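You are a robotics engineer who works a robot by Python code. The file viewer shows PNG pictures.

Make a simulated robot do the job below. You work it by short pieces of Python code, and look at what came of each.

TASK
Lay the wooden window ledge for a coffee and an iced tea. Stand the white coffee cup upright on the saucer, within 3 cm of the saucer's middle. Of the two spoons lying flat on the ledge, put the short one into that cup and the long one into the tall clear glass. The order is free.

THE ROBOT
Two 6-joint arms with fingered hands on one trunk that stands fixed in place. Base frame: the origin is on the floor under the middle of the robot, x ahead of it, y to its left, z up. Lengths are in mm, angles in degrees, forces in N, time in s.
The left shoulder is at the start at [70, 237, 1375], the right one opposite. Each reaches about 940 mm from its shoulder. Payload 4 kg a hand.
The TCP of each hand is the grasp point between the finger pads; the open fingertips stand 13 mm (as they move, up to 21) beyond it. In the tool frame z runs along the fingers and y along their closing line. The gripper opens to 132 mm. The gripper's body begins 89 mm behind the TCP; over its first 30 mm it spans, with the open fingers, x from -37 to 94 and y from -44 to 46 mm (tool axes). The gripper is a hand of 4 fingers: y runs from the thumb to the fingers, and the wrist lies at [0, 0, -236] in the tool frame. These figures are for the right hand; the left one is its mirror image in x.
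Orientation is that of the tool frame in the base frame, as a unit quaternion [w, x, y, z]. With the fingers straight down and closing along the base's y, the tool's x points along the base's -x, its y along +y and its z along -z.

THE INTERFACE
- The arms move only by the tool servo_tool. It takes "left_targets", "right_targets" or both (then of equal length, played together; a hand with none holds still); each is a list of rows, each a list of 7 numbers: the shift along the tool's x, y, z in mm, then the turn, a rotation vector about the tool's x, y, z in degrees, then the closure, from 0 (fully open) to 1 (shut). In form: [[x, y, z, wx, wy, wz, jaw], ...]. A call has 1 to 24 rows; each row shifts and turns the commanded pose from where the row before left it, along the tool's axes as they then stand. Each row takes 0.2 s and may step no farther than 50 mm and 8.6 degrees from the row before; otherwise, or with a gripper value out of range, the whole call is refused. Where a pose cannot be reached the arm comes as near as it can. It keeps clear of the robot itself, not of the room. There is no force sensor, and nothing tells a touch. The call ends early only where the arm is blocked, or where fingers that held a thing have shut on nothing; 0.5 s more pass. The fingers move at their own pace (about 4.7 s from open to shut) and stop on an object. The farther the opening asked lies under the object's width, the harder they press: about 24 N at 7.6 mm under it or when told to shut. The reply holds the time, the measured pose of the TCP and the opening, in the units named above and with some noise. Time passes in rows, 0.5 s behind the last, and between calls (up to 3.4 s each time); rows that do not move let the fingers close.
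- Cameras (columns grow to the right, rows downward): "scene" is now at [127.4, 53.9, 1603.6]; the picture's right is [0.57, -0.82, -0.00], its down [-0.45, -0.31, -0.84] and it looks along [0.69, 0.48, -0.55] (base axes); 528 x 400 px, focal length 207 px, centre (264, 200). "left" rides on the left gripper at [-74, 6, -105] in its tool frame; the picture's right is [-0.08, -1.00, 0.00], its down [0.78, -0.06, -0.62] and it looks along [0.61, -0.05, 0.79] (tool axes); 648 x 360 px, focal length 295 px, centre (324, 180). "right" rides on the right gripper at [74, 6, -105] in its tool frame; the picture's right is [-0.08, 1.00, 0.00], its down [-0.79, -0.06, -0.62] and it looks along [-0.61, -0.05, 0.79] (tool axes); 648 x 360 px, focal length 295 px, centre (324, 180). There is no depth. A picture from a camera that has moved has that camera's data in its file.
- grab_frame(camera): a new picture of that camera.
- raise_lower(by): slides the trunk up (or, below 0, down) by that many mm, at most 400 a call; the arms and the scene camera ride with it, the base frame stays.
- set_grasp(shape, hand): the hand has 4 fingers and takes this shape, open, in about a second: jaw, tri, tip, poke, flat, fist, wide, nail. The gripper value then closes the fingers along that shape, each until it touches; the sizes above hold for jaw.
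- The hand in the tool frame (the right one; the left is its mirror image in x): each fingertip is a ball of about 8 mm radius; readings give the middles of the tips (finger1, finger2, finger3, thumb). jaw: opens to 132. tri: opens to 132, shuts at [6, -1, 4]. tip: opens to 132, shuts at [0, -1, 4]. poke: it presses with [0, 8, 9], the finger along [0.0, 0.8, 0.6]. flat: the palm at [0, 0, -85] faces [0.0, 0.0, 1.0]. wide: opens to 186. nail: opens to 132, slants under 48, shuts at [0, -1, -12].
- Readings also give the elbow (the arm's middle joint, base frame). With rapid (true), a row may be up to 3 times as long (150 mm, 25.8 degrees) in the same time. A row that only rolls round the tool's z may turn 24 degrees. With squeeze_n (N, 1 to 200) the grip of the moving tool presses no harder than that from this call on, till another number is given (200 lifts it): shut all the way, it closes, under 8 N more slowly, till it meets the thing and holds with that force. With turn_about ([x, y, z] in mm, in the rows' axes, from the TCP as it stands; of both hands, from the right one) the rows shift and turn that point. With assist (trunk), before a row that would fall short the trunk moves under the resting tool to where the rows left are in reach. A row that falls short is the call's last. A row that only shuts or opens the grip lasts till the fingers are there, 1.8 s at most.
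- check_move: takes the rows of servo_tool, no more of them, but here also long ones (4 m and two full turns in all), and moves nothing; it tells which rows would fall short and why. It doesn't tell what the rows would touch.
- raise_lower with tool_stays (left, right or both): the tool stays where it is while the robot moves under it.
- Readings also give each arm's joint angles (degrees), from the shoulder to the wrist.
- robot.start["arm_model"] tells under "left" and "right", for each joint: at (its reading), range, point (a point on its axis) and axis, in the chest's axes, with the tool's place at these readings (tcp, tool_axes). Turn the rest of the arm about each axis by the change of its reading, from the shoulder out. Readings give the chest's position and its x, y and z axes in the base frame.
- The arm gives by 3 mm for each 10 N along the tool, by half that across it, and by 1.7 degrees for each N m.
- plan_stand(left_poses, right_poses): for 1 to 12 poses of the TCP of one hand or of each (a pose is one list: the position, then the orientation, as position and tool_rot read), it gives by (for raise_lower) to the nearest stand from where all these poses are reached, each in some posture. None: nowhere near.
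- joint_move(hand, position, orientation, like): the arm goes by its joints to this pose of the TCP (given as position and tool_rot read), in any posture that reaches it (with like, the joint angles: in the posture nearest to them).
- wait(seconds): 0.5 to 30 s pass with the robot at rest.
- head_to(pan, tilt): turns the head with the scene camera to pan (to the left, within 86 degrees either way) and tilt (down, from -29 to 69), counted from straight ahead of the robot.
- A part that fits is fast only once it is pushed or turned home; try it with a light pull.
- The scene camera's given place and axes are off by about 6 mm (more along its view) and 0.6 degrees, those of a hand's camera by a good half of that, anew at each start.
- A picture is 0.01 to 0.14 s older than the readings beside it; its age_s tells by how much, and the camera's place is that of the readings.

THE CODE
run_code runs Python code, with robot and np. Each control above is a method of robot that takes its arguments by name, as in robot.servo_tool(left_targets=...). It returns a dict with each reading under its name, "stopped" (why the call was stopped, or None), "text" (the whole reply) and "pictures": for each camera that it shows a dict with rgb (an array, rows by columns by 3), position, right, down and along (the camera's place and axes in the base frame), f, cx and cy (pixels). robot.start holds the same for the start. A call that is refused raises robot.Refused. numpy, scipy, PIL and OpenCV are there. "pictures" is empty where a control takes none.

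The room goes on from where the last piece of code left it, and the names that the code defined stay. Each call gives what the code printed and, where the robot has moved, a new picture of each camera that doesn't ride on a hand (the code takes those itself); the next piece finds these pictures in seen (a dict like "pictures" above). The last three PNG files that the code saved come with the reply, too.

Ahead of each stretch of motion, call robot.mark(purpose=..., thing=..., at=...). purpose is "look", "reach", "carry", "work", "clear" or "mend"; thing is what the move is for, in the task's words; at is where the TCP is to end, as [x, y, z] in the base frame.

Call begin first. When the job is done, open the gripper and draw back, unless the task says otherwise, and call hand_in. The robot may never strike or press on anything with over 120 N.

Request:
begin()

```text
The code runs in /workdir/runs/start0.
clock: 0.0
left_position: [390.8, 460.2, 1348.3]
left_tool_rot: [0.0, 0.0, 1.0, 0.0]
left_gripper_width: 131.6
left_shape: jaw
left_fingertips: [[-23.2, 74.1, 5.2], [0.2, 74.4, 5.0], [23.1, 73.8, 5.2], [0.0, -75.8, 3.0]]
left_joint angles: [13.2, 120.6, 0.0, 112.1, -57.0, 91.4, -71.1]
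left_elbow: [61.0, 546.2, 1560.8]
right_position: [434.8, -369.6, 1295.2]
right_tool_rot: [0.0, 0.0, 1.0, 0.0]
right_gripper_width: 131.9
right_shape: jaw
right_fingertips: [[23.3, 74.6, 4.7], [0.2, 73.5, 5.1], [-22.9, 74.2, 5.9], [-0.1, -73.8, 4.0]]
right_joint angles: [-5.0, 144.8, 0.0, 117.0, -40.0, 63.4, 107.0]
right_elbow: [126.7, -445.0, 1662.7]
trunk travel left (down, up): [-858.0, 82.0]
chest position: [-0.6, -0.2, 1375.3]
chest axes: [[1.0, -0.0002, -0.0003], [0.0002, 1.0, -0.0001], [0.0003, 0.0001, 1.0]]
head pan, tilt: [35.0, 33.2]
at 0 s; pictures: scene
```

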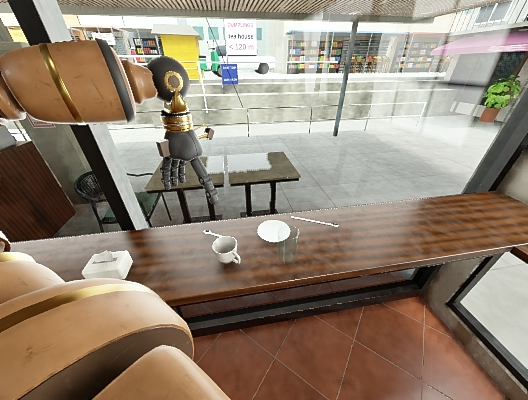

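```python
import numpy as np, cv2, json
from PIL import Image
print(robot.start.keys())
print(robot.start['arm_model'])
print([m for m in dir(robot) if not m.startswith('_')])
def save(p,name,scale=1,crop=None):
    im=Image.fromarray(np.asarray(p['rgb']).astype(np.uint8))
    if crop: im=im.crop(crop)
    im=im.resize((int(im.width*scale),int(im.height*scale)),Image.BICUBIC)
    im.save(name)
P={}
for c in ['scene','left','right']:
    r=robot.grab_frame(camera=c)
    P[c]=r['pictures'][c]
    print(c,{k:v for k,v in P[c].items() if k!='rgb'})
print(r.keys(), r['text'])
save(P['scene'],'s.png',6,(180,190,360,290))
save(P['left'],'l.png',2)
save(P['right'],'r.png',2)
```

```text
dict_keys(['stopped', 'text', 'clock', 'left_position', 'left_tool_rot', 'left_gripper_width', 'left_shape', 'left_fingertips', 'left_joint angles', 'left_elbow', 'right_position', 'right_tool_rot', 'right_gripper_width', 'right_shape', 'right_fingertips', 'right_joint angles', 'right_elbow', 'trunk travel left (down, up)', 'chest position', 'chest axes', 'head pan, tilt', 'pictures', 'arm_model'])
{'left': {'at': [13.19, 120.61, 0.0, 112.08, -56.96, 91.43, -71.11], 'range': [[-66.0, 170.0], [-23.0, 147.0], [0.0, 0.0], [2.0, 144.0], [-164.0, 164.0], [-115.0, 115.0], [-172.0, 172.0]], 'point': [[69.6, 163.7, 0.3], [69.6, 236.6, 0.3], [57.1, 329.2, 53.6], [58.4, 545.1, 185.1], [169.9, 534.7, 204.9], [389.6, 459.5, 210.8], [389.6, 459.5, 155.8]], 'axis': [[0.0, -1.0, -0.0001], [0.9736, 0.0, 0.2284], [0.0, 0.0, 0.0], [0.1966, 0.5092, -0.8379], [-0.9459, 0.3236, -0.0253], [0.3237, 0.9462, 0.0003], [-0.0003, -0.0002, 1.0]], 'slides': [False, False, False, False, False, False, False], 'tcp': [389.7, 459.5, -25.6], 'tool_axes': [[-1.0, 0.0, -0.0003], [0.0, 1.0, 0.0002], [0.0003, 0.0002, -1.0]]}, 'right':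 {'at': [-4.98, 144.77, 0.0, 117.04, -39.95, 63.42, 107.03], 'range': [[-66.0, 170.0], [-23.0, 147.0], [0.0, 0.0], [2.0, 144.0], [-164.0, 164.0], [-115.0, 115.0], [-172.0, 172.0]], 'point': [[69.6, -163.9, 0.3], [69.6, -236.8, 0.3], [77.2, -298.8, 87.7], [126.1, -443.6, 289.2], [235.8, -431.0, 261.7], [434.4, -370.1, 157.9], [434.4, -370.0, 102.9]], 'axis': [[0.0, -1.0, -0.0001], [-0.9962, 0.0, 0.0866], [0.0, 0.0, 0.0], [0.0499, 0.8168, 0.5748], [0.8552, 0.2623, -0.447], [-0.293, 0.9561, 0.0005], [0.0003, 0.0006, -1.0]], 'slides': [False, False, False, False, False, False, False], 'tcp': [434.5, -369.9, -78.5], 'tool_axes': [[-1.0, -0.0002, -0.0003], [-0.0002, 1.0, 0.0006], [0.0003, 0.0006, -1.0]]}}
['Refused', 'start']
scene {'position': array([ 127.4,   53.9, 1603.6]), 'right': array([ 5.734e-01, -8.193e-01, -1.000e-04]), 'down': array([-0.4488, -0.314 , -0.8367]), 'along': array([ 0.6855,  0.4797, -0.5477]), 'f': 206.8, 'cx': 264.0, 'cy': 200.0, 'age_s': 0.042}
left {'position': array([ 465.1,  464.4, 1453.9]), 'right': array([ 7.590e-02, -9.971e-01, -6.000e-04]), 'down': array([-0.7851, -0.0601,  0.6164]), 'along': array([-0.6146, -0.0464, -0.7874]), 'f': 295.4, 'cx': 324.0, 'cy': 180.0, 'age_s': 0.052}
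right {'position': array([ 360.4, -364.1, 1401. ]), 'right': array([0.0763, 0.9971, 0.0011]), 'down': array([ 0.7853, -0.0608,  0.616 ]), 'along': array([ 0.6143, -0.0462, -0.7877]), 'f': 295.4, 'cx': 324.0, 'cy': 180.0, 'age_s': 0.033}
dict_keys(['stopped', 'text', 'taken', 'pictures']) taken
at 0 s; pictures: s.png, l.png, r.png
```

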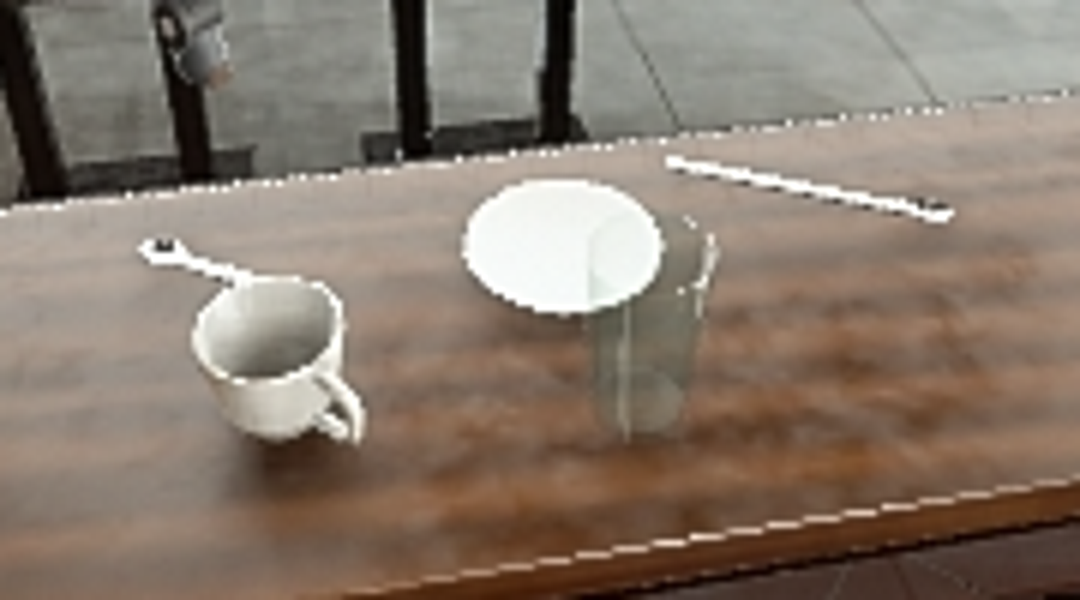

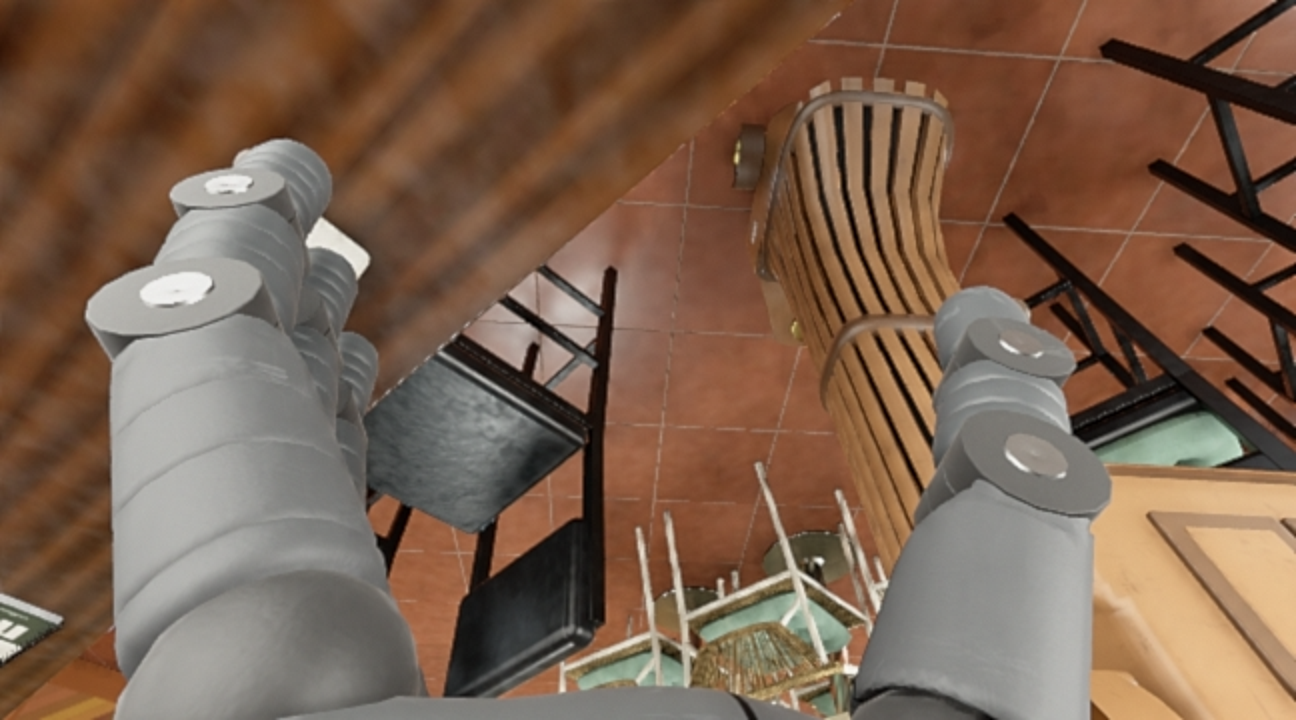

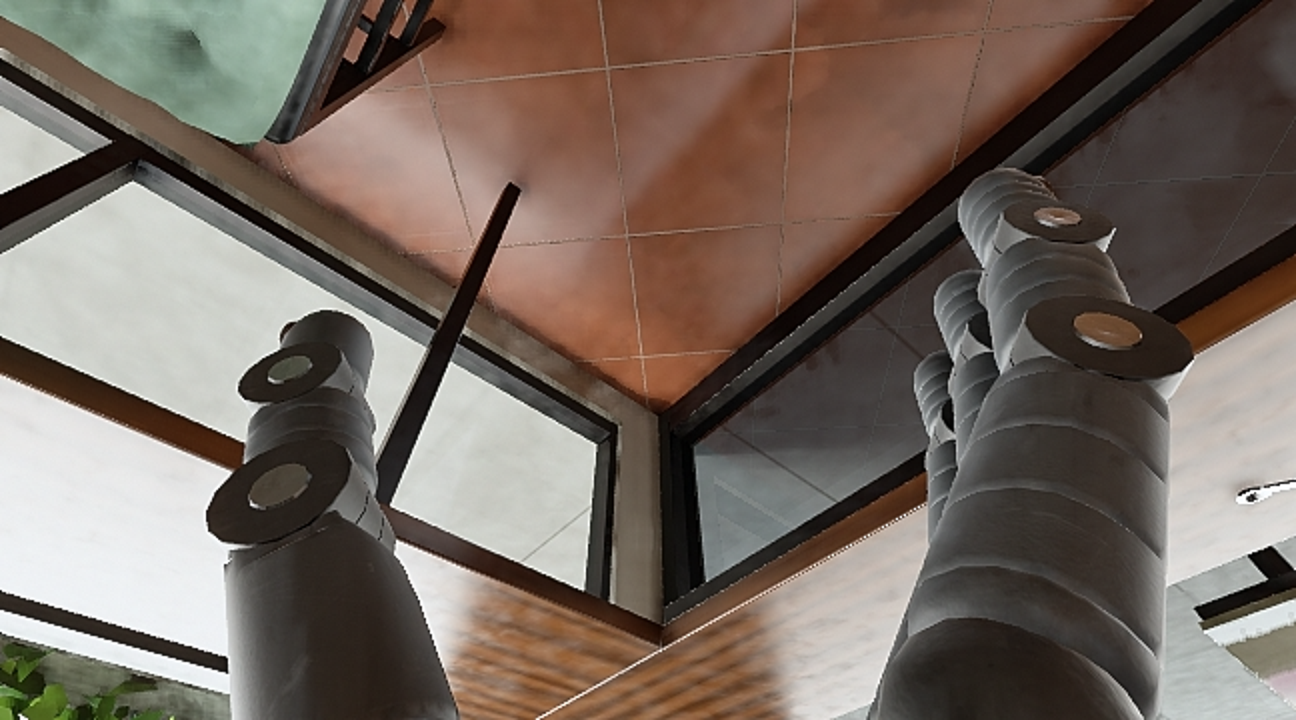

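```python
from scipy.spatial.transform import Rotation as Rot
np.set_printoptions(precision=2,suppress=True)
def ray(p,u,v):
    d=np.array(p['along'])+np.array(p['right'])*(u-p['cx'])/p['f']+np.array(p['down'])*(v-p['cy'])/p['f']
    return np.array(p['position']),d/np.linalg.norm(d)
def onz(p,u,v,z):
    o,d=ray(p,u,v); return o+d*(z-o[2])/d[2]
def proj(p,X):
    X=np.asarray(X,float)-p['position']
    z=X@p['along']
    return np.stack([p['cx']+p['f']*(X@p['right'])/z,p['cy']+p['f']*(X@p['down'])/z],-1)
def tri(rays):
    A=np.zeros((3,3));b=np.zeros(3)
    for o,d in rays:
        M=np.eye(3)-np.outer(d,d);A+=M;b+=M@o
    X=np.linalg.solve(A,b)
    return X,[np.linalg.norm(np.cross(X-o,d)) for o,d in rays]
print(tri([ray(P['scene'],180+953/6,190+216/6),ray(P['right'],1236/2,497/2)]))
for z in [980,1000,1020,1040,1060,1080]:
    print(z)
    a=onz(P['scene'],180+400/6,190+585/6,z);b=onz(P['scene'],180+1075/6,190+477/6,z)
    t=(b-a)/np.linalg.norm(b-a);n=np.array([-t[1],t[0],0])
    print(a,b,t,n,n@a,[n@onz(P['left'],u/2,v/2,z) for u,v in [(380,397),(838,16)]],[n@onz(P['right'],u/2,v/2,z) for u,v in [(662,648),(1290,305)]])
save(P['scene'],'s.png',3)
save(P['right'],'r.png',8,(560,200,648,300))
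```

```text
(array([ 870.87,  181.6 , 1023.81]), [np.float64(0.38184788820594134), np.float64(0.3818478882061194)])
980
[436.91 341.26 980.  ] [728.13  51.75 980.  ] [ 0.71 -0.71  0.  ] [0.71 0.71 0.  ] 550.0468298571006 [np.float64(526.1675621897117), np.float64(521.1329604340267)] [np.float64(572.2166404125215), np.float64(584.41379273157)]
1000
[ 426.98  332.04 1000.  ] [ 708.87   51.82 1000.  ] [ 0.71 -0.71  0.  ] [0.71 0.71 0.  ] 536.5124412850399 [np.float64(531.6996943428637), np.float64(526.8775678670133)] [np.float64(544.836873282621), np.float64(556.4545884368694)]
1020
[ 417.06  322.83 1020.  ] [ 689.6    51.89 1020.  ] [ 0.71 -0.71  0.  ] [0.71 0.71 0.  ] 522.9780527129794 [np.float64(537.2318264960155), np.float64(532.6221753000001)] [np.float64(517.4571061527213), np.float64(528.4953841421692)]
1040
[ 407.13  313.61 1040.  ] [ 670.33   51.96 1040.  ] [ 0.71 -0.71  0.  ] [0.71 0.71 0.  ] 509.4436641409188 [np.float64(542.7639586491675), np.float64(538.3667827329867)] [np.float64(490.07733902282126), np.float64(500.5361798474685)]
1060
[ 397.2   304.39 1060.  ] [ 651.07   52.03 1060.  ] [ 0.71 -0.71  0.  ] [0.71 0.71 0.  ] 495.9092755688582 [np.float64(548.2960908023197), np.float64(544.1113901659736)] [np.float64(462.69757189292085), np.float64(472.576975552768)]
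1080
[ 387.28  295.18 1080.  ] [ 631.8    52.09 1080.  ] [ 0.71 -0.71  0.  ] [0.71 0.71 0.  ] 482.37488699679784 [np.float64(553.8282229554715), np.float64(549.8559975989604)] [np.float64(435.31780476302134), np.float64(444.6177712580677)]
at 0 s; pictures: s.png, r.png
```

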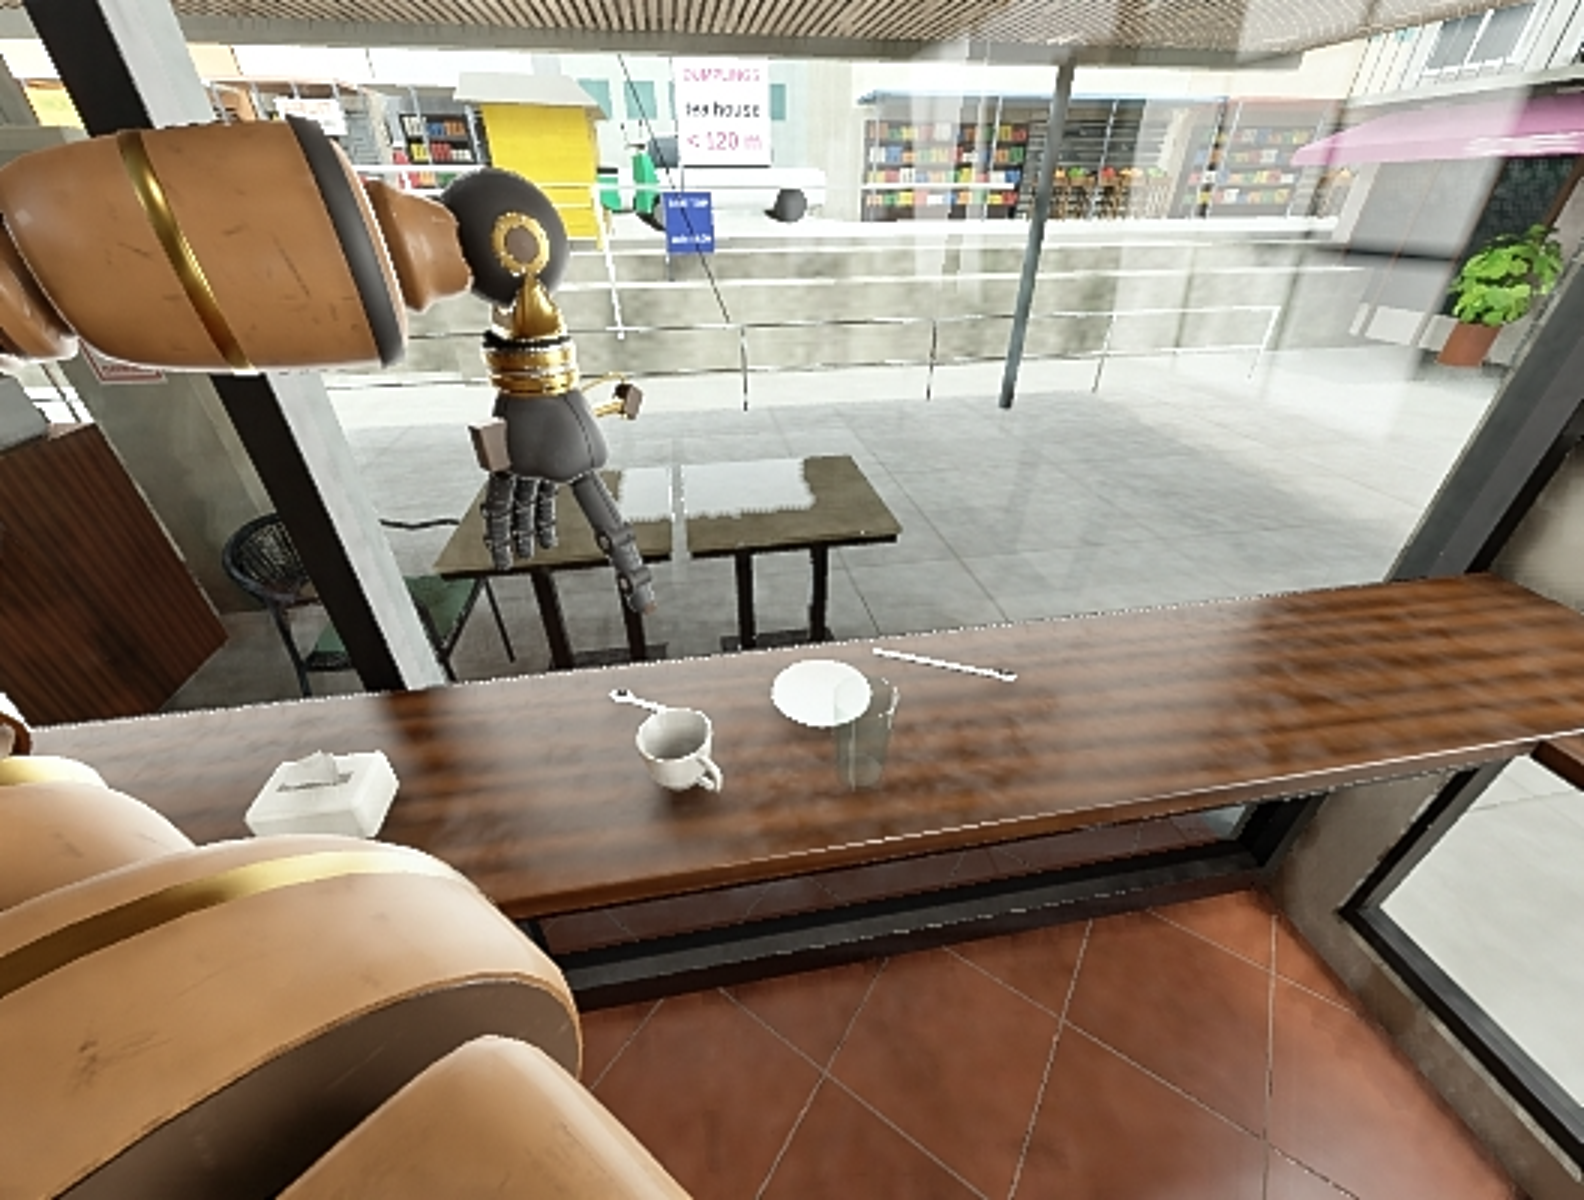

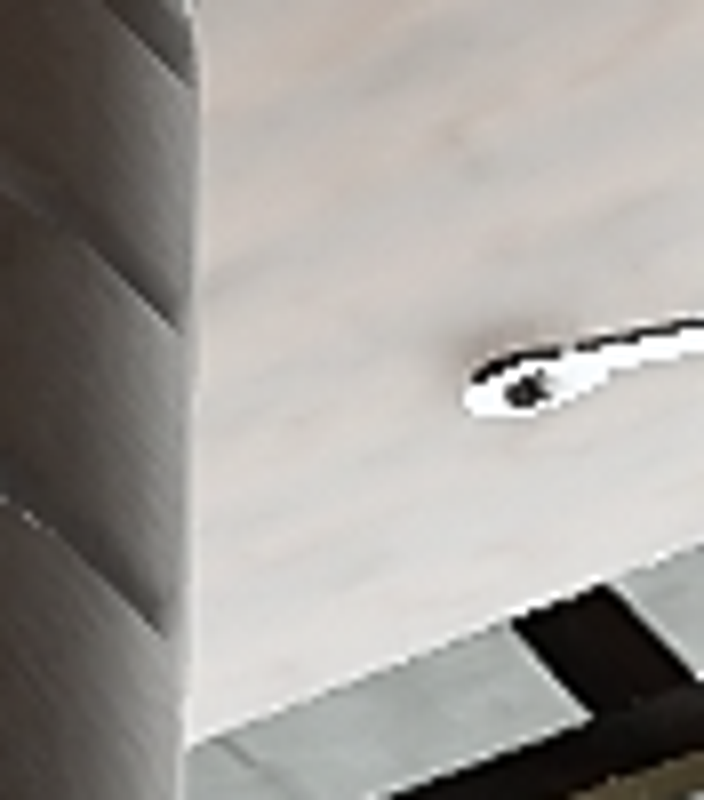

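```python
def grab(c,n=1):
    ps=[robot.grab_frame(camera=c)['pictures'][c] for _ in range(n)]
    p=dict(ps[-1]); p['rgb']=np.mean([np.asarray(q['rgb'],float) for q in ps],0)
    for k in ['position','right','down','along']: p[k]=np.mean([q[k] for q in ps],0)
    return p
S0=grab('scene',6)
save(S0,'s1.png',16,(195,220,255,275))
save(S0,'s2.png',14,(250,208,345,272))
Z=1012
def sp(x,y,z=Z): return onz(S0,180+x/6,190+y/6,z)
print('short bowl tip',sp(138,247),'short vis end',sp(250,280))
print('long handle end',sp(667,160),'bowl tip',sp(953,216))
print('saucer',sp(563,245,Z+15),sp(463,247,Z+15),sp(663,245,Z+15))
print('glass base',sp(645,408),sp(606,408),sp(684,408))
print('cup base front',sp(280,442))
for h in [60,70,80,90]: print('cup rim',h,sp(269,329,Z+h),sp(193,335,Z+h),sp(345,322,Z+h))
for h in [120,130,140,150]: print('glass rim',h,sp(652,252,Z+h),sp(588,255,Z+h),sp(717,250,Z+h))
n=np.array([1,1,0])/2**.5
print('back',sp(0,212)@n,sp(1070,92)@n)
```

```text
short bowl tip [ 521.4   645.74 1012.  ] short vis end [ 542.65  556.86 1012.  ]
long handle end [ 824.32  387.39 1012.  ] bowl tip [ 885.39  184.15 1012.  ]
saucer [ 681.19  391.67 1027.  ] [ 639.92  447.07 1027.  ] [ 720.81  335.05 1027.  ]
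glass base [ 599.84  279.64 1012.  ] [ 586.21  299.11 1012.  ] [ 613.46  260.16 1012.  ]
cup base front [ 453.45  443.96 1012.  ]
cup rim 60 [ 477.1   467.18 1072.  ] [ 448.13  500.19 1072.  ] [ 507.01  434.34 1072.  ]
cup rim 70 [ 470.52  459.4  1082.  ] [ 442.1   491.79 1082.  ] [ 499.87  427.18 1082.  ]
cup rim 80 [ 463.94  451.63 1092.  ] [ 436.07  483.4  1092.  ] [ 492.73  420.02 1092.  ]
cup rim 90 [ 457.37  443.85 1102.  ] [ 430.03  475.   1102.  ] [ 485.59  412.87 1102.  ]
glass rim 120 [ 604.06  286.08 1132.  ] [ 581.35  314.2  1132.  ] [ 626.47  256.94 1132.  ]
glass rim 130 [ 593.95  281.15 1142.  ] [ 571.73  308.68 1142.  ] [ 615.89  252.64 1142.  ]
glass rim 140 [ 583.85  276.23 1152.  ] [ 562.1   303.16 1152.  ] [ 605.31  248.33 1152.  ]
glass rim 150 [ 573.74  271.31 1162.  ] [ 552.48  297.64 1162.  ] [ 594.72  244.03 1162.  ]
back 882.054883868352 887.4832586125874
at 0 s; pictures: s1.png, s2.png
```

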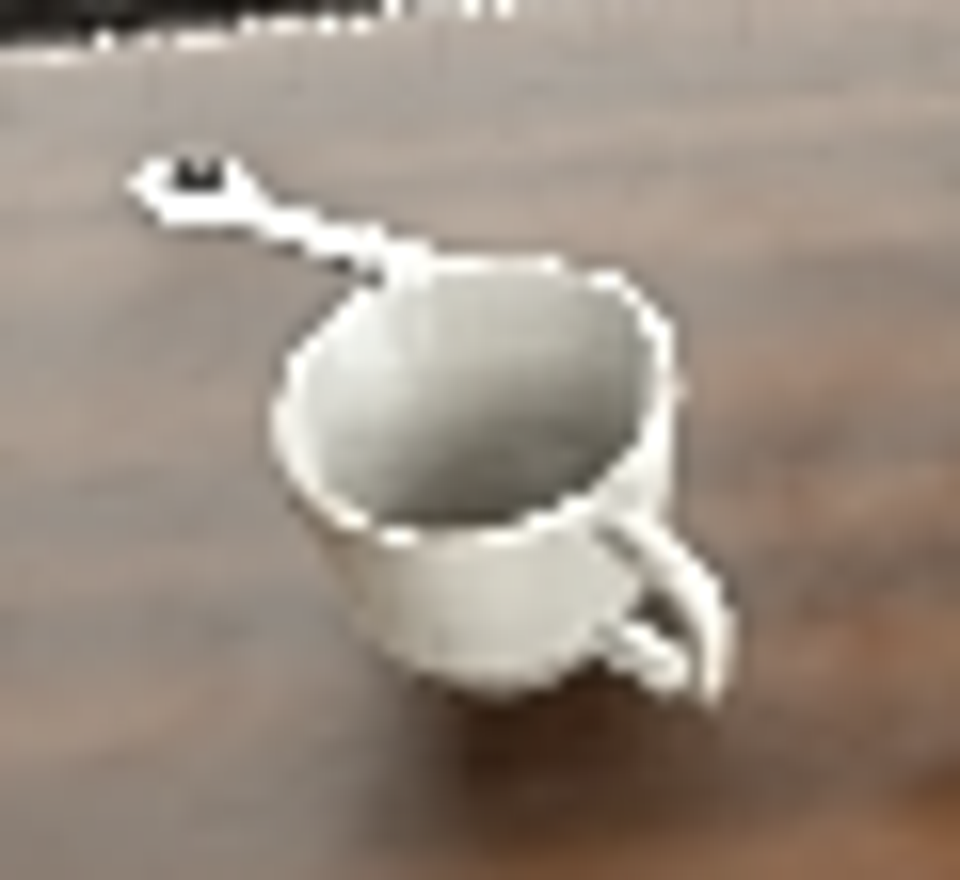

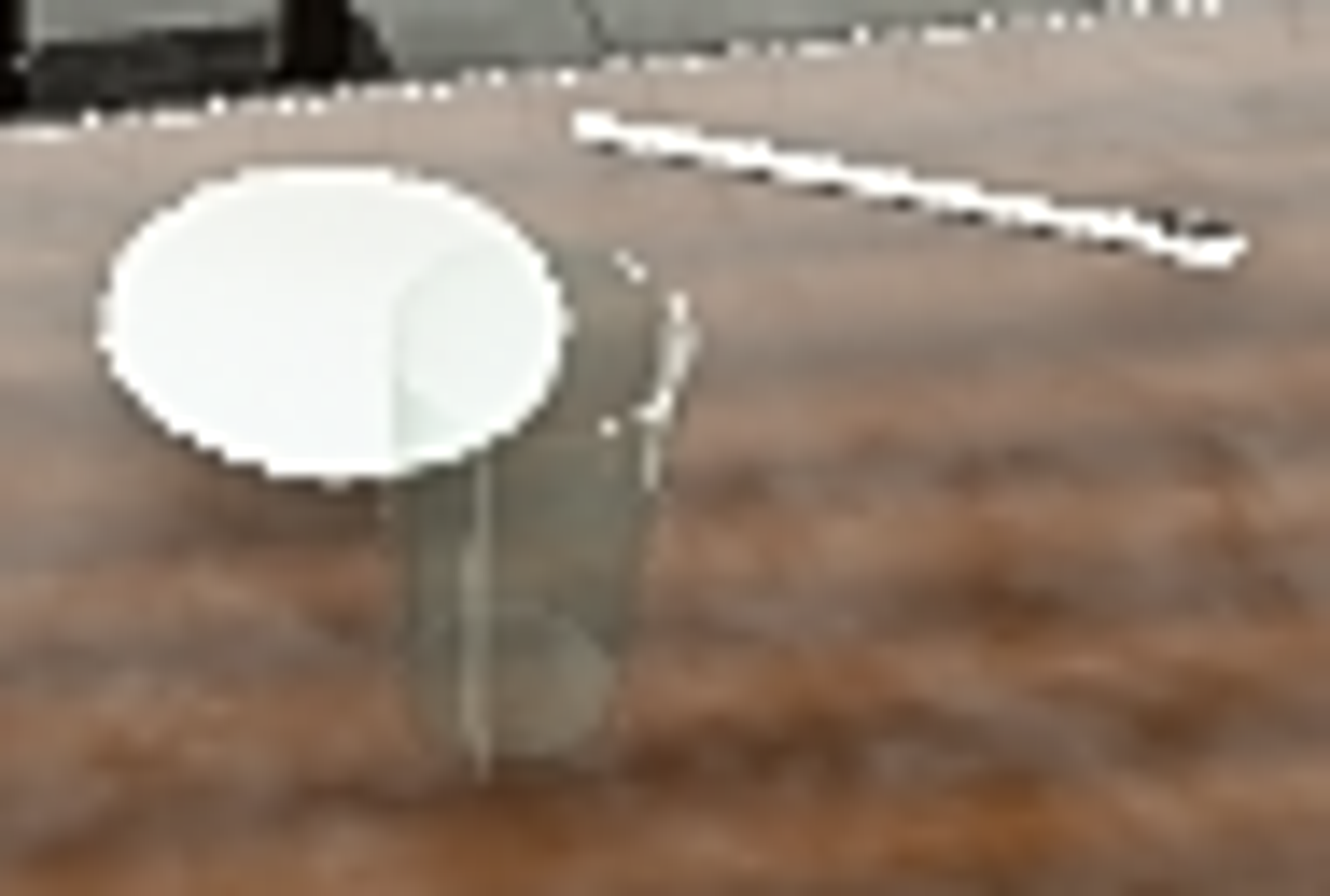

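```python
from scipy.optimize import least_squares
AM=robot.start['arm_model']['left']
q0=np.array(AM['at']);PT=np.array(AM['point']);AX=np.array(AM['axis']);RG=np.array(AM['range'])
R0=np.array(AM['tool_axes']).T;T0=np.array(AM['tcp'])
def fk(q,ch=1375.3):
    R=np.eye(3);t=np.zeros(3);pts=[]
    for i in range(7):
        pts.append(R@PT[i]+t)
        if i==2: continue
        Ri=Rot.from_rotvec(AX[i]/np.linalg.norm(AX[i])*np.radians(q[i]-q0[i])).as_matrix()
        t=R@(PT[i]-Ri@PT[i])+t;R=R@Ri
    c=np.array([0,0,ch])
    return R@T0+t+c,R@R0,np.array(pts)+c
IDX=[0,1,3,4,5,6]
def ik(p,R,qi,ch=1375.3,lim=True):
    def f(x):
        q=np.zeros(7);q[IDX]=x
        pp,RR,_=fk(q,ch)
        return np.r_[pp-p,200*Rot.from_matrix(RR.T@R).as_rotvec()]
    x0=np.array(qi,float)[IDX]
    if lim:
        s=least_squares(f,np.clip(x0,RG[IDX,0]+.01,RG[IDX,1]-.01),bounds=(RG[IDX,0],RG[IDX,1]))
    else: s=least_squares(f,x0)
    q=np.zeros(7);q[IDX]=s.x
    return q,np.linalg.norm(s.fun)
def Rdown(az,pitch=0,lean=0):
    a=np.radians(az);x=np.array([np.cos(a),np.sin(a),0]);z=np.array([0,0,-1.]);y=np.cross(z,x)
    return np.c_[x,y,z]@Rot.from_euler('x',lean,degrees=True).as_matrix()@Rot.from_euler('y',pitch,degrees=True).as_matrix()
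def quat(R):
    x,y,z,w=Rot.from_matrix(R).as_quat();return [w,x,y,z]
def mat(q): return Rot.from_quat([q[1],q[2],q[3],q[0]]).as_matrix()
for e in [2,5,10,15,20,30]:
    q=q0.copy();q[3]=e;_,_,pts=fk(q);print(e,np.linalg.norm(pts[5]-pts[1]))
def show(name,p,R,qi=q0,ch=1375.3,lim=False):
    q,e=ik(np.array(p,float),R,qi,ch,lim);pts=fk(q,ch)[2];print(name,q,round(e,1),'elbow',pts[3],'wrist',pts[5],'n',round(pts[3]@n),round(pts[5]@n));return q
print('handle',onz(S0,195+715/16,220+620/16,Z+55),onz(S0,195+620/16,220+515/16,Z+65))
for az in [90,120,180,240,270]:
    show('cup %d'%az,[468,457,1065],Rdown(az)); show('sau %d'%az,[681,392,1072],Rdown(az))
for pit in [0,20,30]:
    show('short %d'%pit,[543,555,1015],Rdown(103,pit))
for pit in [0,-30]:
    show('short rev %d'%pit,[543,555,1015],Rdown(283,pit))
for az in [140,160,180]:
  for pit in [-45,-70]:
    show('in cup %d %d'%(az,pit),[681,392,1115],Rdown(az,pit))
for lean in [15,18,22]:
  for ch in [1375,1250]:
    show('long %d %d'%(lean,ch),[842,330,1015],Rdown(287,0,lean),ch=ch,lim=True)
for az in [150,180,210,240]:
    show('in glass %d'%az,[600,281,1180],Rdown(az,-80),ch=1300)
```

```text
2 701.0307069721819
5 702.1083931145356
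10 702.8356190468762
15 702.225717017873
20 700.2798499941055
30 692.3976032818792
handle [ 462.58  386.51 1067.  ] [ 466.31  414.97 1077.  ]
cup 90 [  15.01   51.58    0.    108.19 -122.88  115.7  -164.24] 0.0 elbow [ 157.58  517.39 1168.56] wrist [ 468.05  457.06 1301.4 ] n 477 654
sau 90 [ -65.42  163.61    0.     61.2  -188.47  -52.81   -9.82] 0.0 elbow [ 395.27  337.78 1490.28] wrist [ 681.03  392.03 1308.4 ] n 518 759
cup 120 [  15.     51.59    0.    108.2  -122.87  115.69 -134.24] 0.0 elbow [ 157.54  517.42 1168.59] wrist [ 468.02  457.07 1301.4 ] n 477 654
sau 120 [ -65.41  163.61    0.     61.21 -188.47  -52.81   20.18] 0.0 elbow [ 395.25  337.79 1490.3 ] wrist [ 681.    392.04 1308.4 ] n 518 759
cup 180 [  14.99   51.6     0.    108.21 -122.86  115.68  -74.23] 0.0 elbow [ 157.49  517.47 1168.63] wrist [ 467.97  457.05 1301.4 ] n 477 654
sau 180 [ -65.4   163.61    0.     61.24 -188.48  -52.8    80.18] 0.0 elbow [ 395.23  337.8  1490.36] wrist [ 680.95  392.02 1308.4 ] n 518 759
cup 240 [  14.99   51.59    0.    108.22 -122.86  115.69  -14.22] 0.0 elbow [ 157.5   517.44 1168.59] wrist [ 467.96  456.99 1301.4 ] n 477 654
sau 240 [ -65.4   163.61    0.     61.24 -188.48  -52.79  140.19] 0.0 elbow [ 395.23  337.77 1490.38] wrist [ 680.94  391.96 1308.4 ] n 518 759
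cup 270 [  15.     51.58    0.    108.22 -122.87  115.69   15.78] 0.0 elbow [ 157.53  517.4  1168.56] wrist [ 467.98  456.97 1301.4 ] n 477 654
sau 270 [ -65.4   163.62    0.     61.24 -188.47  -52.8   170.19] 0.0 elbow [ 395.24  337.75 1490.37] wrist [ 680.95  391.94 1308.4 ] n 518 759
short 0 [  28.16   43.73    0.     77.87 -139.83  109.12 -175.84] 0.0 elbow [ 219.47  484.36 1162.04] wrist [ 543.03  555.07 1251.4 ] n 498 776
short 20 [ -59.79  145.99    0.     83.46  -59.     42.39 -149.52] 0.0 elbow [ 342.04  437.12 1498.13] wrist [ 561.23  476.28 1237.16] n 551 734
short 30 [ -62.71  151.41    0.     84.1   -67.47   46.11 -137.78] 0.0 elbow [ 363.57  408.18 1492.17] wrist [ 569.63  439.88 1219.75] n 546 714
short rev 0 [  28.14   43.74    0.     77.9  -139.82  109.13    4.18] 0.0 elbow [ 219.4   484.36 1162.01] wrist [ 542.98  554.96 1251.4 ] n 498 776
short rev -30 [  28.04   28.62    0.     84.13 -185.49  114.58   -3.55] 0.0 elbow [ 245.2   408.22 1112.62] wrist [ 569.57  439.8  1219.71] n 462 714
in cup 140 -45 [ -52.41  141.13    0.     85.1  -135.77  -30.36  -22.83] 0.0 elbow [ 309.73  461.59 1521.07] wrist [ 552.95  499.48 1282.14] n 545 744
in cup 140 -70 [  17.29   44.56    0.     84.02  -83.     54.66 -146.52] 0.0 elbow [ 175.45  488.07 1141.06] wrist [ 510.85  534.84 1195.8 ] n 469 739
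in cup 160 -45 [-47.87 142.22   0.    97.15 -93.39 -11.7  -49.68] 0.0 elbow [ 300.61  456.23 1542.46] wrist [ 523.92  449.22 1282.14] n 535 688
in cup 160 -70 [   8.13   44.57    0.    100.01 -113.98   37.35 -110.53] 0.0 elbow [ 136.74  488.12 1127.25] wrist [ 472.26  468.03 1195.82] n 442 665
in cup 180 -45 [ -47.26  149.4     0.    104.15   -4.12  -16.13 -116.62] 0.0 elbow [ 317.34  419.11 1562.04] wrist [ 513.81  392.06 1282.13] n 521 641
in cup 180 -70 [   7.1    34.47    0.    109.34 -158.33   44.31  -74.44] 0.0 elbow [ 137.25  439.42 1086.23] wrist [ 458.85  392.05 1195.83] n 408 602
long 15 1375 [ -63.8   147.      0.     77.   -118.58  -23.7   105.26] 193.2 elbow [ 353.08  431.86 1479.98] wrist [ 577.7   490.36 1227.39] n 555 755
long 15 1250 [ -51.46  147.      0.     80.36 -139.94  -22.63  127.19] 178.1 elbow [ 324.16  431.86 1413.15] wrist [ 588.48  479.84 1199.82] n 535 755
long 18 1375 [ -63.75  147.      0.     77.86 -113.21  -22.84   98.92] 190.1 elbow [ 352.98  431.86 1480.24] wrist [ 574.82  487.66 1224.6 ] n 555 751
long 18 1250 [ -51.28  147.      0.     81.44 -135.24  -20.73  121.44] 174.4 elbow [ 323.64  431.86 1413.96] wrist [ 585.54  476.42 1196.93] n 534 751
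long 22 1375 [ -63.75  147.      0.     78.96 -105.42  -22.12   89.86] 186.2 elbow [ 352.97  431.86 1480.27] wrist [ 570.95  484.23 1220.61] n 555 746
long 22 1250 [ -51.11  147.      0.     82.83 -127.29  -18.55  112.13] 169.9 elbow [ 323.16  431.86 1414.7 ] wrist [ 581.59  472.01 1192.71] n 534 745
in glass 150 [   1.6    61.2     0.    125.87 -118.64   27.87  -84.65] 0.0 elbow [ 105.74  550.67 1128.53] wrist [ 398.4   397.45 1221.02] n 464 563
in glass 180 [   7.72   20.59    0.    137.73 -173.18   64.55  -73.25] 0.0 elbow [145.77 362.6  972.01] wrist [ 367.19  281.05 1221.02] n 359 458
in glass 210 [ -37.78  207.47    0.    131.33 -134.39   59.3    99.82] 0.0 elbow [ 289.15   71.31 1532.52] wrist [ 398.36  164.61 1220.99] n 255 398
in glass 240 [-41.67 216.07   0.   110.66 -79.46  55.03  65.7 ] 0.0 elbow [ 285.6    25.61 1495.94] wrist [ 483.58   79.38 1221.  ] n 220 398
at 0 s; pictures: none, as the robot has not moved
```

```python
qf=np.array([15,50,0,100,55,-105,0.])
for ch in [1375,1455]:
    print('ch',ch)
    for z in [1065,1120,1180,1230]:
        show('cup %d'%z,[468,457,z],Rdown(87),qf,ch)
    for z in [1072,1130]:
        show('sau %d'%z,[681,392,z],Rdown(87),qf,ch)
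    for pit in [0,20,30]:
        show('short %d'%pit,[543,555,1015],Rdown(103,pit),qf,ch)
        show('short up %d'%pit,[543,555,1100],Rdown(103,pit),qf,ch)
    for az in [140,160]:
      for pit in [-45,-70]:
        show('in cup %d %d'%(az,pit),[681,392,1115],Rdown(az,pit),qf,ch)
qf2=np.array([70,10,0,30,5,-80,0.])
for lean in [18,22]:
  for ch in [1300,1250]:
    show('long %d %d'%(lean,ch),[842,330,1015],Rdown(287,0,lean),qf2+[0,0,0,0,0,0,-160],ch=ch,lim=True)
    show('long rev %d %d'%(lean,ch),[842,330,1015],Rdown(107,0,-lean),qf2,ch=ch,lim=True)
print('floor rail',onz(S0,300,952/3,0)@n, [onz(P['right'],u/2,v/2,0)@n for u,v in [(660,412),(1160,2)]])
for u,v in [(365,690),(405,686),(448,682)]:
    X=onz(S0,u/3,v/3,Z);print(X,X@n,X@np.array([1,-1,0])/2**.5)
save(S0,'s1.png',8,(70,140,190,250))
save(S0,'s2.png',6,(380,120,528,330))
```

```text
ch 1375
cup 1065 [  15.03   51.6     0.    108.23   57.16 -115.74   12.8 ] 0.0 elbow [ 157.63  517.47 1168.39] wrist [ 468.02  457.03 1301.4 ] n 477 654
cup 1120 [  21.44   53.48    0.    109.42   61.83 -121.96   15.37] 0.0 elbow [ 176.78  524.62 1188.19] wrist [ 468.02  457.03 1356.4 ] n 496 654
cup 1180 [  30.42   52.97    0.    109.11   64.75 -130.44   17.09] 0.0 elbow [ 205.93  522.73 1205.03] wrist [ 468.02  457.03 1416.4 ] n 515 654
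cup 1230 [  39.15   50.63    0.    107.56   65.1  -138.64   17.68] 0.0 elbow [ 237.47  513.67 1218.77] wrist [ 468.02  457.03 1466.4 ] n 531 654
sau 1072 [  52.86   16.41    0.     61.23   10.84 -114.86  -11.61] 0.0 elbow [ 362.64  337.83 1192.74] wrist [ 681.03  392.03 1308.4 ] n 495 759
sau 1130 [  57.6    16.62    0.     62.53   10.28 -120.84  -11.83] 0.0 elbow [ 376.42  339.04 1217.77] wrist [ 681.03  392.03 1366.4 ] n 506 759
short 0 [  28.17   43.75    0.     77.91   40.19 -109.18    4.19] 0.0 elbow [ 219.49  484.41 1161.82] wrist [ 543.02  555.04 1251.4 ] n 498 776
short up 0 [  35.21   46.26    0.     81.34   42.46 -119.03    5.86] 0.0 elbow [ 238.1   495.54 1190.89] wrist [ 543.02  555.04 1336.4 ] n 519 776
short 20 [  28.31   34.04    0.     83.5    10.54 -114.53    0.21] 0.0 elbow [ 238.11  437.19 1128.68] wrist [ 561.21  476.25 1237.15] n 478 734
short up 20 [  35.17   36.27    0.     87.4    11.17 -124.65   -2.38] 0.0 elbow [ 261.73  448.59 1157.13] wrist [ 561.21  476.25 1322.15] n 502 734
short 30 [  28.06   28.62    0.     84.14   -5.49 -114.64   -3.57] 0.0 elbow [ 245.32  408.24 1112.41] wrist [ 569.61  439.86 1219.74] n 462 714
short up 30 [  34.48   30.78    0.     88.74   -5.97 -124.43   -8.51] 0.0 elbow [ 269.8   419.99 1139.21] wrist [ 569.61  439.86 1304.74] n 488 714
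in cup 140 -45 [ 30.51  38.92   0.    85.14  66.68 -81.89  51.67] 0.0 elbow [ 238.21  461.73 1150.94] wrist [ 552.93  499.48 1282.13] n 495 744
in cup 140 -70 [ 17.29  44.59   0.    84.07  97.   -54.67  33.54] 0.0 elbow [ 175.42  488.21 1140.9 ] wrist [ 510.83  534.81 1195.82] n 469 739
in cup 160 -45 [ 24.61  37.82   0.    97.18  50.96 -76.43  76.78] 0.0 elbow [ 216.03  456.35 1130.93] wrist [ 523.89  449.2  1282.12] n 475 688
in cup 160 -70 [  8.13  44.6    0.   100.05  65.99 -37.38  69.55] 0.0 elbow [ 136.76  488.24 1127.08] wrist [ 472.24  468.   1195.81] n 442 665
ch 1455
cup 1065 [   8.74   46.03    0.    103.97   48.51 -108.27    7.55] 0.0 elbow [ 138.4   494.53 1214.08] wrist [ 468.02  457.03 1301.4 ] n 448 654
cup 1120 [  12.7    50.13    0.    107.22   54.6  -113.29   11.32] 0.0 elbow [ 150.71  511.68 1238.05] wrist [ 468.02  457.03 1356.4 ] n 468 654
cup 1180 [  18.9    53.04    0.    109.15   60.32 -119.54   14.54] 0.0 elbow [ 169.1   522.97 1261.54] wrist [ 468.02  457.03 1416.4 ] n 489 654
cup 1230 [  25.69   53.57    0.    109.48   63.61 -125.98   16.37] 0.0 elbow [ 190.14  524.96 1277.06] wrist [ 468.02  457.03 1466.4 ] n 506 654
sau 1072 [  48.32   15.67    0.     55.91   10.72 -105.08  -12.01] 0.0 elbow [ 348.25  333.34 1249.27] wrist [ 681.03  392.03 1308.4 ] n 482 759
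sau 1130 [  51.36   16.26    0.     60.2    10.9  -112.35  -11.65] 0.0 elbow [ 357.99  336.9  1264.97] wrist [ 681.03  392.03 1366.4 ] n 491 759
short 0 [ 24.75  39.72   0.    71.15  36.08 -99.84   0.91] 0.0 elbow [ 213.52  465.59 1218.02] wrist [ 543.02  555.03 1251.4 ] n 480 776
short up 0 [  28.48   43.95    0.     78.22   40.4  -109.76    4.34] 0.0 elbow [ 220.23  485.35 1243.44] wrist [ 543.02  555.04 1336.4 ] n 499 776
short 20 [  24.6    30.74    0.     76.44    7.93 -104.07    1.13] 0.0 elbow [ 226.39  419.76 1188.24] wrist [ 561.21  476.25 1237.15] n 457 734
short up 20 [  28.64   34.21    0.     83.83   10.66 -115.15    0.11] 0.0 elbow [ 239.2   438.09 1210.17] wrist [ 561.21  476.25 1322.15] n 479 734
short 30 [  24.66   25.68    0.     76.41   -7.01 -104.16   -0.19] 0.0 elbow [ 232.91  391.88 1174.83] wrist [ 569.61  439.86 1219.74] n 442 714
short up 30 [  28.36   28.78    0.     84.51   -5.45 -115.25   -3.81] 0.0 elbow [ 246.46  409.12 1193.76] wrist [ 569.61  439.86 1304.74] n 464 714
in cup 140 -45 [ 25.41  35.86   0.    79.95  65.49 -74.96  44.49] 0.0 elbow [ 222.58  446.51 1206.34] wrist [ 552.94  499.48 1282.13] n 473 744
in cup 140 -70 [ 15.79  38.89   0.    75.36  98.75 -54.03  21.21] 0.0 elbow [ 175.68  461.62 1195.37] wrist [ 510.83  534.81 1195.82] n 451 739
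in cup 160 -45 [ 18.86  34.38   0.    92.21  48.98 -67.87  71.14] 0.0 elbow [ 194.89  438.98 1185.5 ] wrist [ 523.89  449.2  1282.12] n 448 688
in cup 160 -70 [  5.9   37.69   0.    91.87  71.61 -33.09  54.07] 0.0 elbow [ 129.96  455.71 1176.38] wrist [ 472.24  468.   1195.81] n 414 665
long 18 1300 [  79.94    5.86    0.     10.23   -2.59  -71.75 -168.22] 4.0 elbow [ 426.16  273.15 1268.91] wrist [ 766.11  308.05 1238.97] n 494 760
long rev 18 1300 [ 79.94   5.87   0.    10.23  -2.58 -71.74  11.77] 4.0 elbow [ 426.15  273.2  1268.92] wrist [ 766.1   308.15 1238.99] n 495 760
long 18 1250 [  84.06    5.88    0.     10.23   -2.92  -76.2  -168.52] 2.3 elbow [ 427.48  273.26 1244.63] wrist [ 768.7   308.26 1239.22] n 495 762
long rev 18 1250 [ 84.06   5.89   0.    10.23  -2.92 -76.19  11.47] 2.3 elbow [ 427.47  273.31 1244.64] wrist [ 768.69  308.36 1239.24] n 496 762
long 22 1300 [  70.62    5.75    0.     28.29   -2.6   -77.48 -167.98] 0.0 elbow [ 416.44  272.44 1211.58] wrist [ 757.28  304.04 1234.17] n 487 750
long rev 22 1300 [ 70.65   5.76   0.    28.24  -2.59 -77.46  12.02] 0.0 elbow [ 416.47  272.49 1211.74] wrist [ 757.32  304.15 1234.19] n 487 751
long 22 1250 [  73.37    5.81    0.     31.15   -2.73  -83.06 -168.43] 0.0 elbow [ 420.25  272.82 1178.31] wrist [ 757.28  304.04 1234.17] n 490 750
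long rev 22 1250 [ 73.39   5.82   0.    31.11  -2.73 -83.04  11.56] 0.0 elbow [ 420.28  272.87 1178.45] wrist [ 757.32  304.15 1234.19] n 490 751
floor rail 892.983804567031 [np.float64(880.271503323263), np.float64(902.0406951257822)]
[ 327.02  936.46 1012.  ] 893.4193088475425 -430.94025624806136
[ 364.18  898.34 1012.  ] 892.7385710777887 -377.71040155785795
[ 404.44  856.04 1012.  ] 891.2904418231627 -319.3288525677624
at 0 s; pictures: s1.png, s2.png
```

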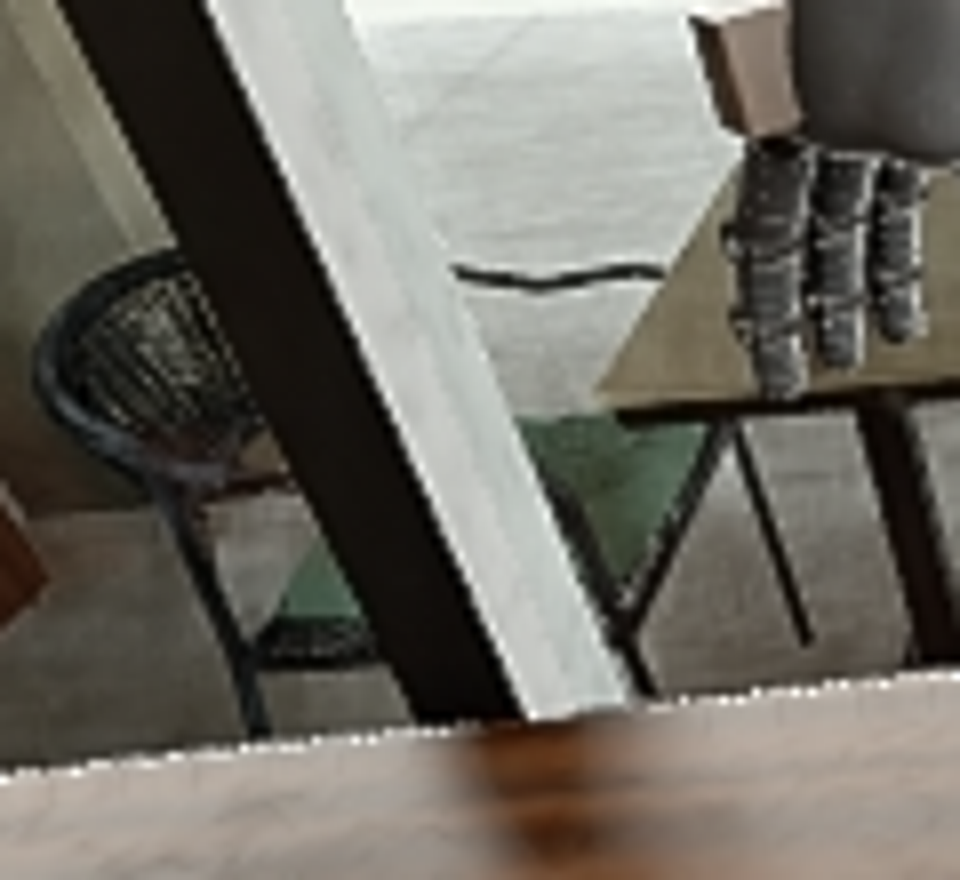

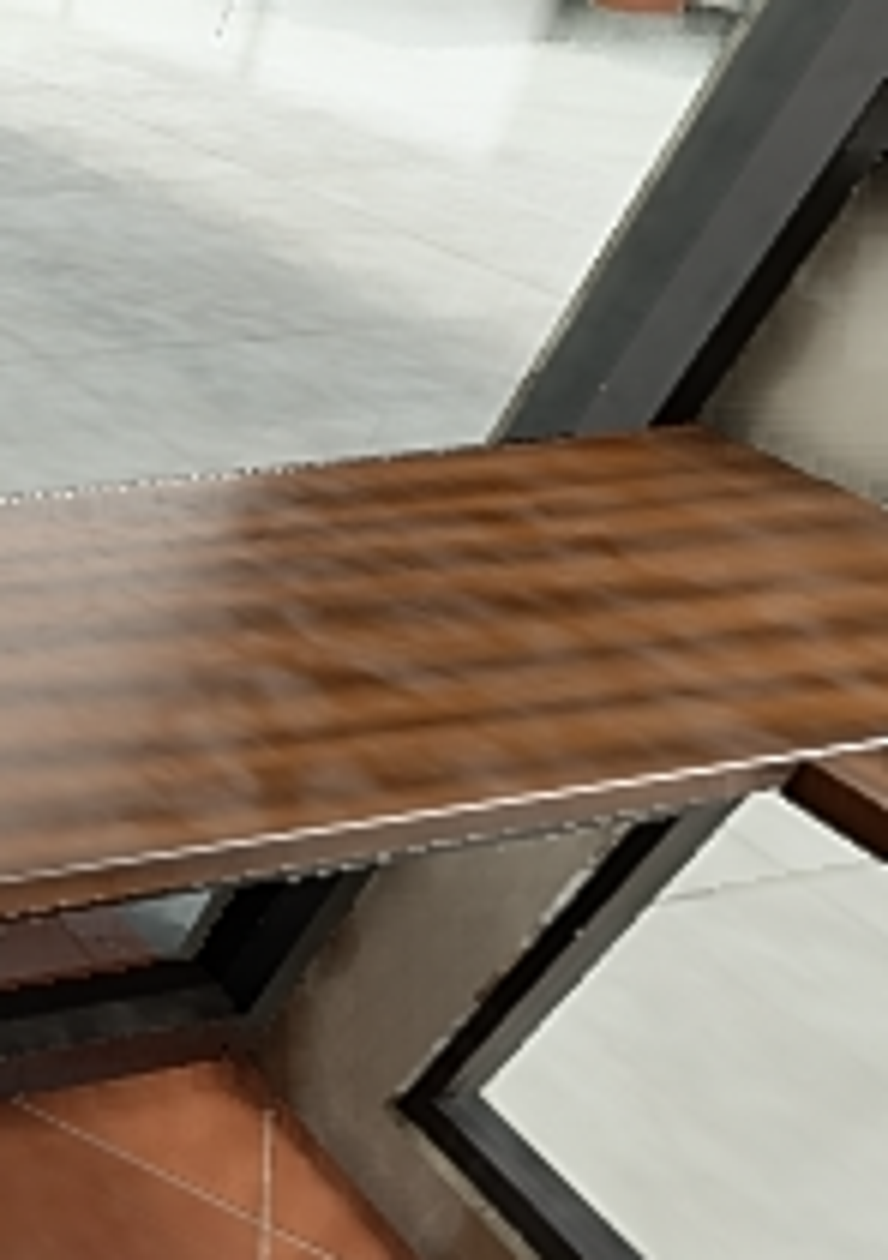

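```python
for z,lean in [(1165,-12),(1200,-20),(1250,-30),(1300,-45)]:
    qe=show('pre',[470,457,z],Rdown(87,0,lean),qf,1455)
    a=fk(q0,1455)[0];b=fk(qe,1455)[0];dev=[]
    for s in np.linspace(0,1,11):
        p,R,pts=fk(q0+(qe-q0)*s,1455)
        t=np.clip((p-a)@(b-a)/((b-a)@(b-a)),0,1);dev.append(np.linalg.norm(p-a-t*(b-a)))
        if z==1165: print(p,p@n)
    print(max(dev))
print(robot.plan_stand(left_poses=[[468,457,1065]+quat(Rdown(87)),[468,457,1120]+quat(Rdown(87)),[681,392,1110]+quat(Rdown(87)),[543,555,1015]+quat(Rdown(103))])['text'])
print(robot.plan_stand(left_poses=[[842,330,1015]+quat(Rdown(107))])['text'])
print(robot.plan_stand(left_poses=[[842,330,1015]+quat(Rdown(107,0,-10))])['text'])
print(robot.plan_stand(left_poses=[[842,330,1015]+quat(Rdown(107,0,-20))])['text'])
```

```text
pre [  0.94  73.79   0.   116.82  71.23 -87.04  22.74] 0.0 elbow [ 102.56  580.76 1355.73] wrist [ 420.94  459.61 1396.24] n 483 623
[ 389.7  459.5 1429.4] 600.4750785836161
[ 442.07  377.92 1425.04] 579.8216917255553
[ 491.88  318.06 1456.81] 572.7168383338828
[ 541.27  297.89 1504.2 ] 593.3783972066747
[ 589.04  320.76 1540.7 ] 643.3279023976874
[ 629.56  374.95 1543.56] 710.2962130036854
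[ 653.86  438.67 1502.2 ] 772.5368829290496
[ 652.66  488.5  1422.01] 806.9239430250078
[ 620.06  508.16 1322.28] 797.7692707450224
[ 556.54  494.25 1228.94] 743.0200528758189
[ 470.  457. 1165.] 655.4879861599279
278.77283750263234
pre [ -5.05  90.03   0.   120.16  78.12 -71.38  29.39] 15.9 elbow [ 100.78  595.03 1452.68] wrist [ 410.69  450.5  1425.28] n 492 609
273.32697294726165
pre [  2.34  90.03   0.   123.5   76.1  -74.94  33.37] 40.1 elbow [ 100.86  595.03 1456.73] wrist [ 402.76  432.57 1469.  ] n 492 591
282.7081886928848
pre [  8.49  90.03   0.   130.02  67.78 -76.51  42.8 ] 70.5 elbow [ 100.53  595.03 1460.07] wrist [ 379.22  399.33 1501.58] n 492 551
285.05539107414836
by: None
by: None
by: None
by: None
at 0 s; pictures: scene
```

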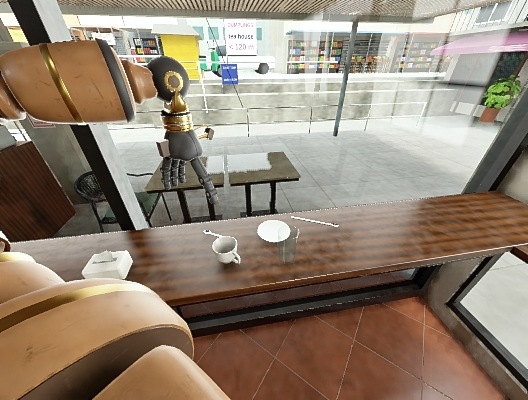

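```python
def ps(p,R): 
    return robot.plan_stand(left_poses=[[float(v) for v in list(p)+quat(R)]])['text']
for nm,p,R in [('cup87',[468,457,1065],Rdown(87)),('cup87 up',[468,457,1120],Rdown(87)),('cup180',[468,457,1065],Rdown(180)),
  ('sau87',[681,392,1110],Rdown(87)),('sau87 low',[681,392,1072],Rdown(87)),('sau180',[681,392,1072],Rdown(180)),('sau87 lean',[681,392,1072],Rdown(87,0,-20)),('sau87 pitch',[681,392,1072],Rdown(87,-30,-30)),
  ('short',[543,555,1015],Rdown(103)),('long25',[842,330,1015],Rdown(107,0,-25)),('long35',[842,330,1015],Rdown(107,0,-35)),('long50',[842,330,1015],Rdown(107,0,-50)),('long25p',[842,330,1015],Rdown(107,-30,-25))]:
    print(nm,ps(p,R))
for nm,p,R in [('cup',[468,457,1065],Rdown(240,-60)),('sau',[681,392,1072],Rdown(225,-70)),('long',[870,230,1015],Rdown(210,-75)),('glass',[600,281,1200],Rdown(225,-75))]:
    print('R',nm,robot.plan_stand(right_poses=[[float(v) for v in list(p)+quat(R)]])['text'])
print(robot.check_move(left_targets=[[-77,0,283,0,0,0,0]])['text'])
print(robot.check_move(left_targets=[[-290,-68,275,0,0,0,0]])['text'])
```

```text
cup87 by: 0.0
cup87 up by: 0.0
cup180 by: 0.0
sau87 by: None
sau87 low by: 0.0
sau180 by: 0.0
sau87 lean by: 0.0
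sau87 pitch by: -100.0
short by: -100.0
long25 by: None
long35 by: -100.0
long50 by: -200.0
long25p by: None
R cup by: None
R sau by: None
R long by: None
R glass by: None
every row is in reach
left fingertips at the last pose, as now bent (base frame): [[490.0, 534.0, 1062.0], [467.0, 534.0, 1062.0], [444.0, 534.0, 1062.0], [467.0, 384.0, 1063.0]]
left hand would fall short: row 1 (row 1: joint 2 at its end (1 is at the shoulder); short by 198.0 mm and 0.0 degrees; another posture of the arm reaches the last pose; with assist the robot looks for a place from which the rows are in reach)
left fingertips at the last pose, as now bent (base frame): [[703.0, 466.0, 1070.0], [680.0, 466.0, 1070.0], [657.0, 466.0, 1070.0], [680.0, 316.0, 1071.0]]
at 0 s; pictures: scene
```

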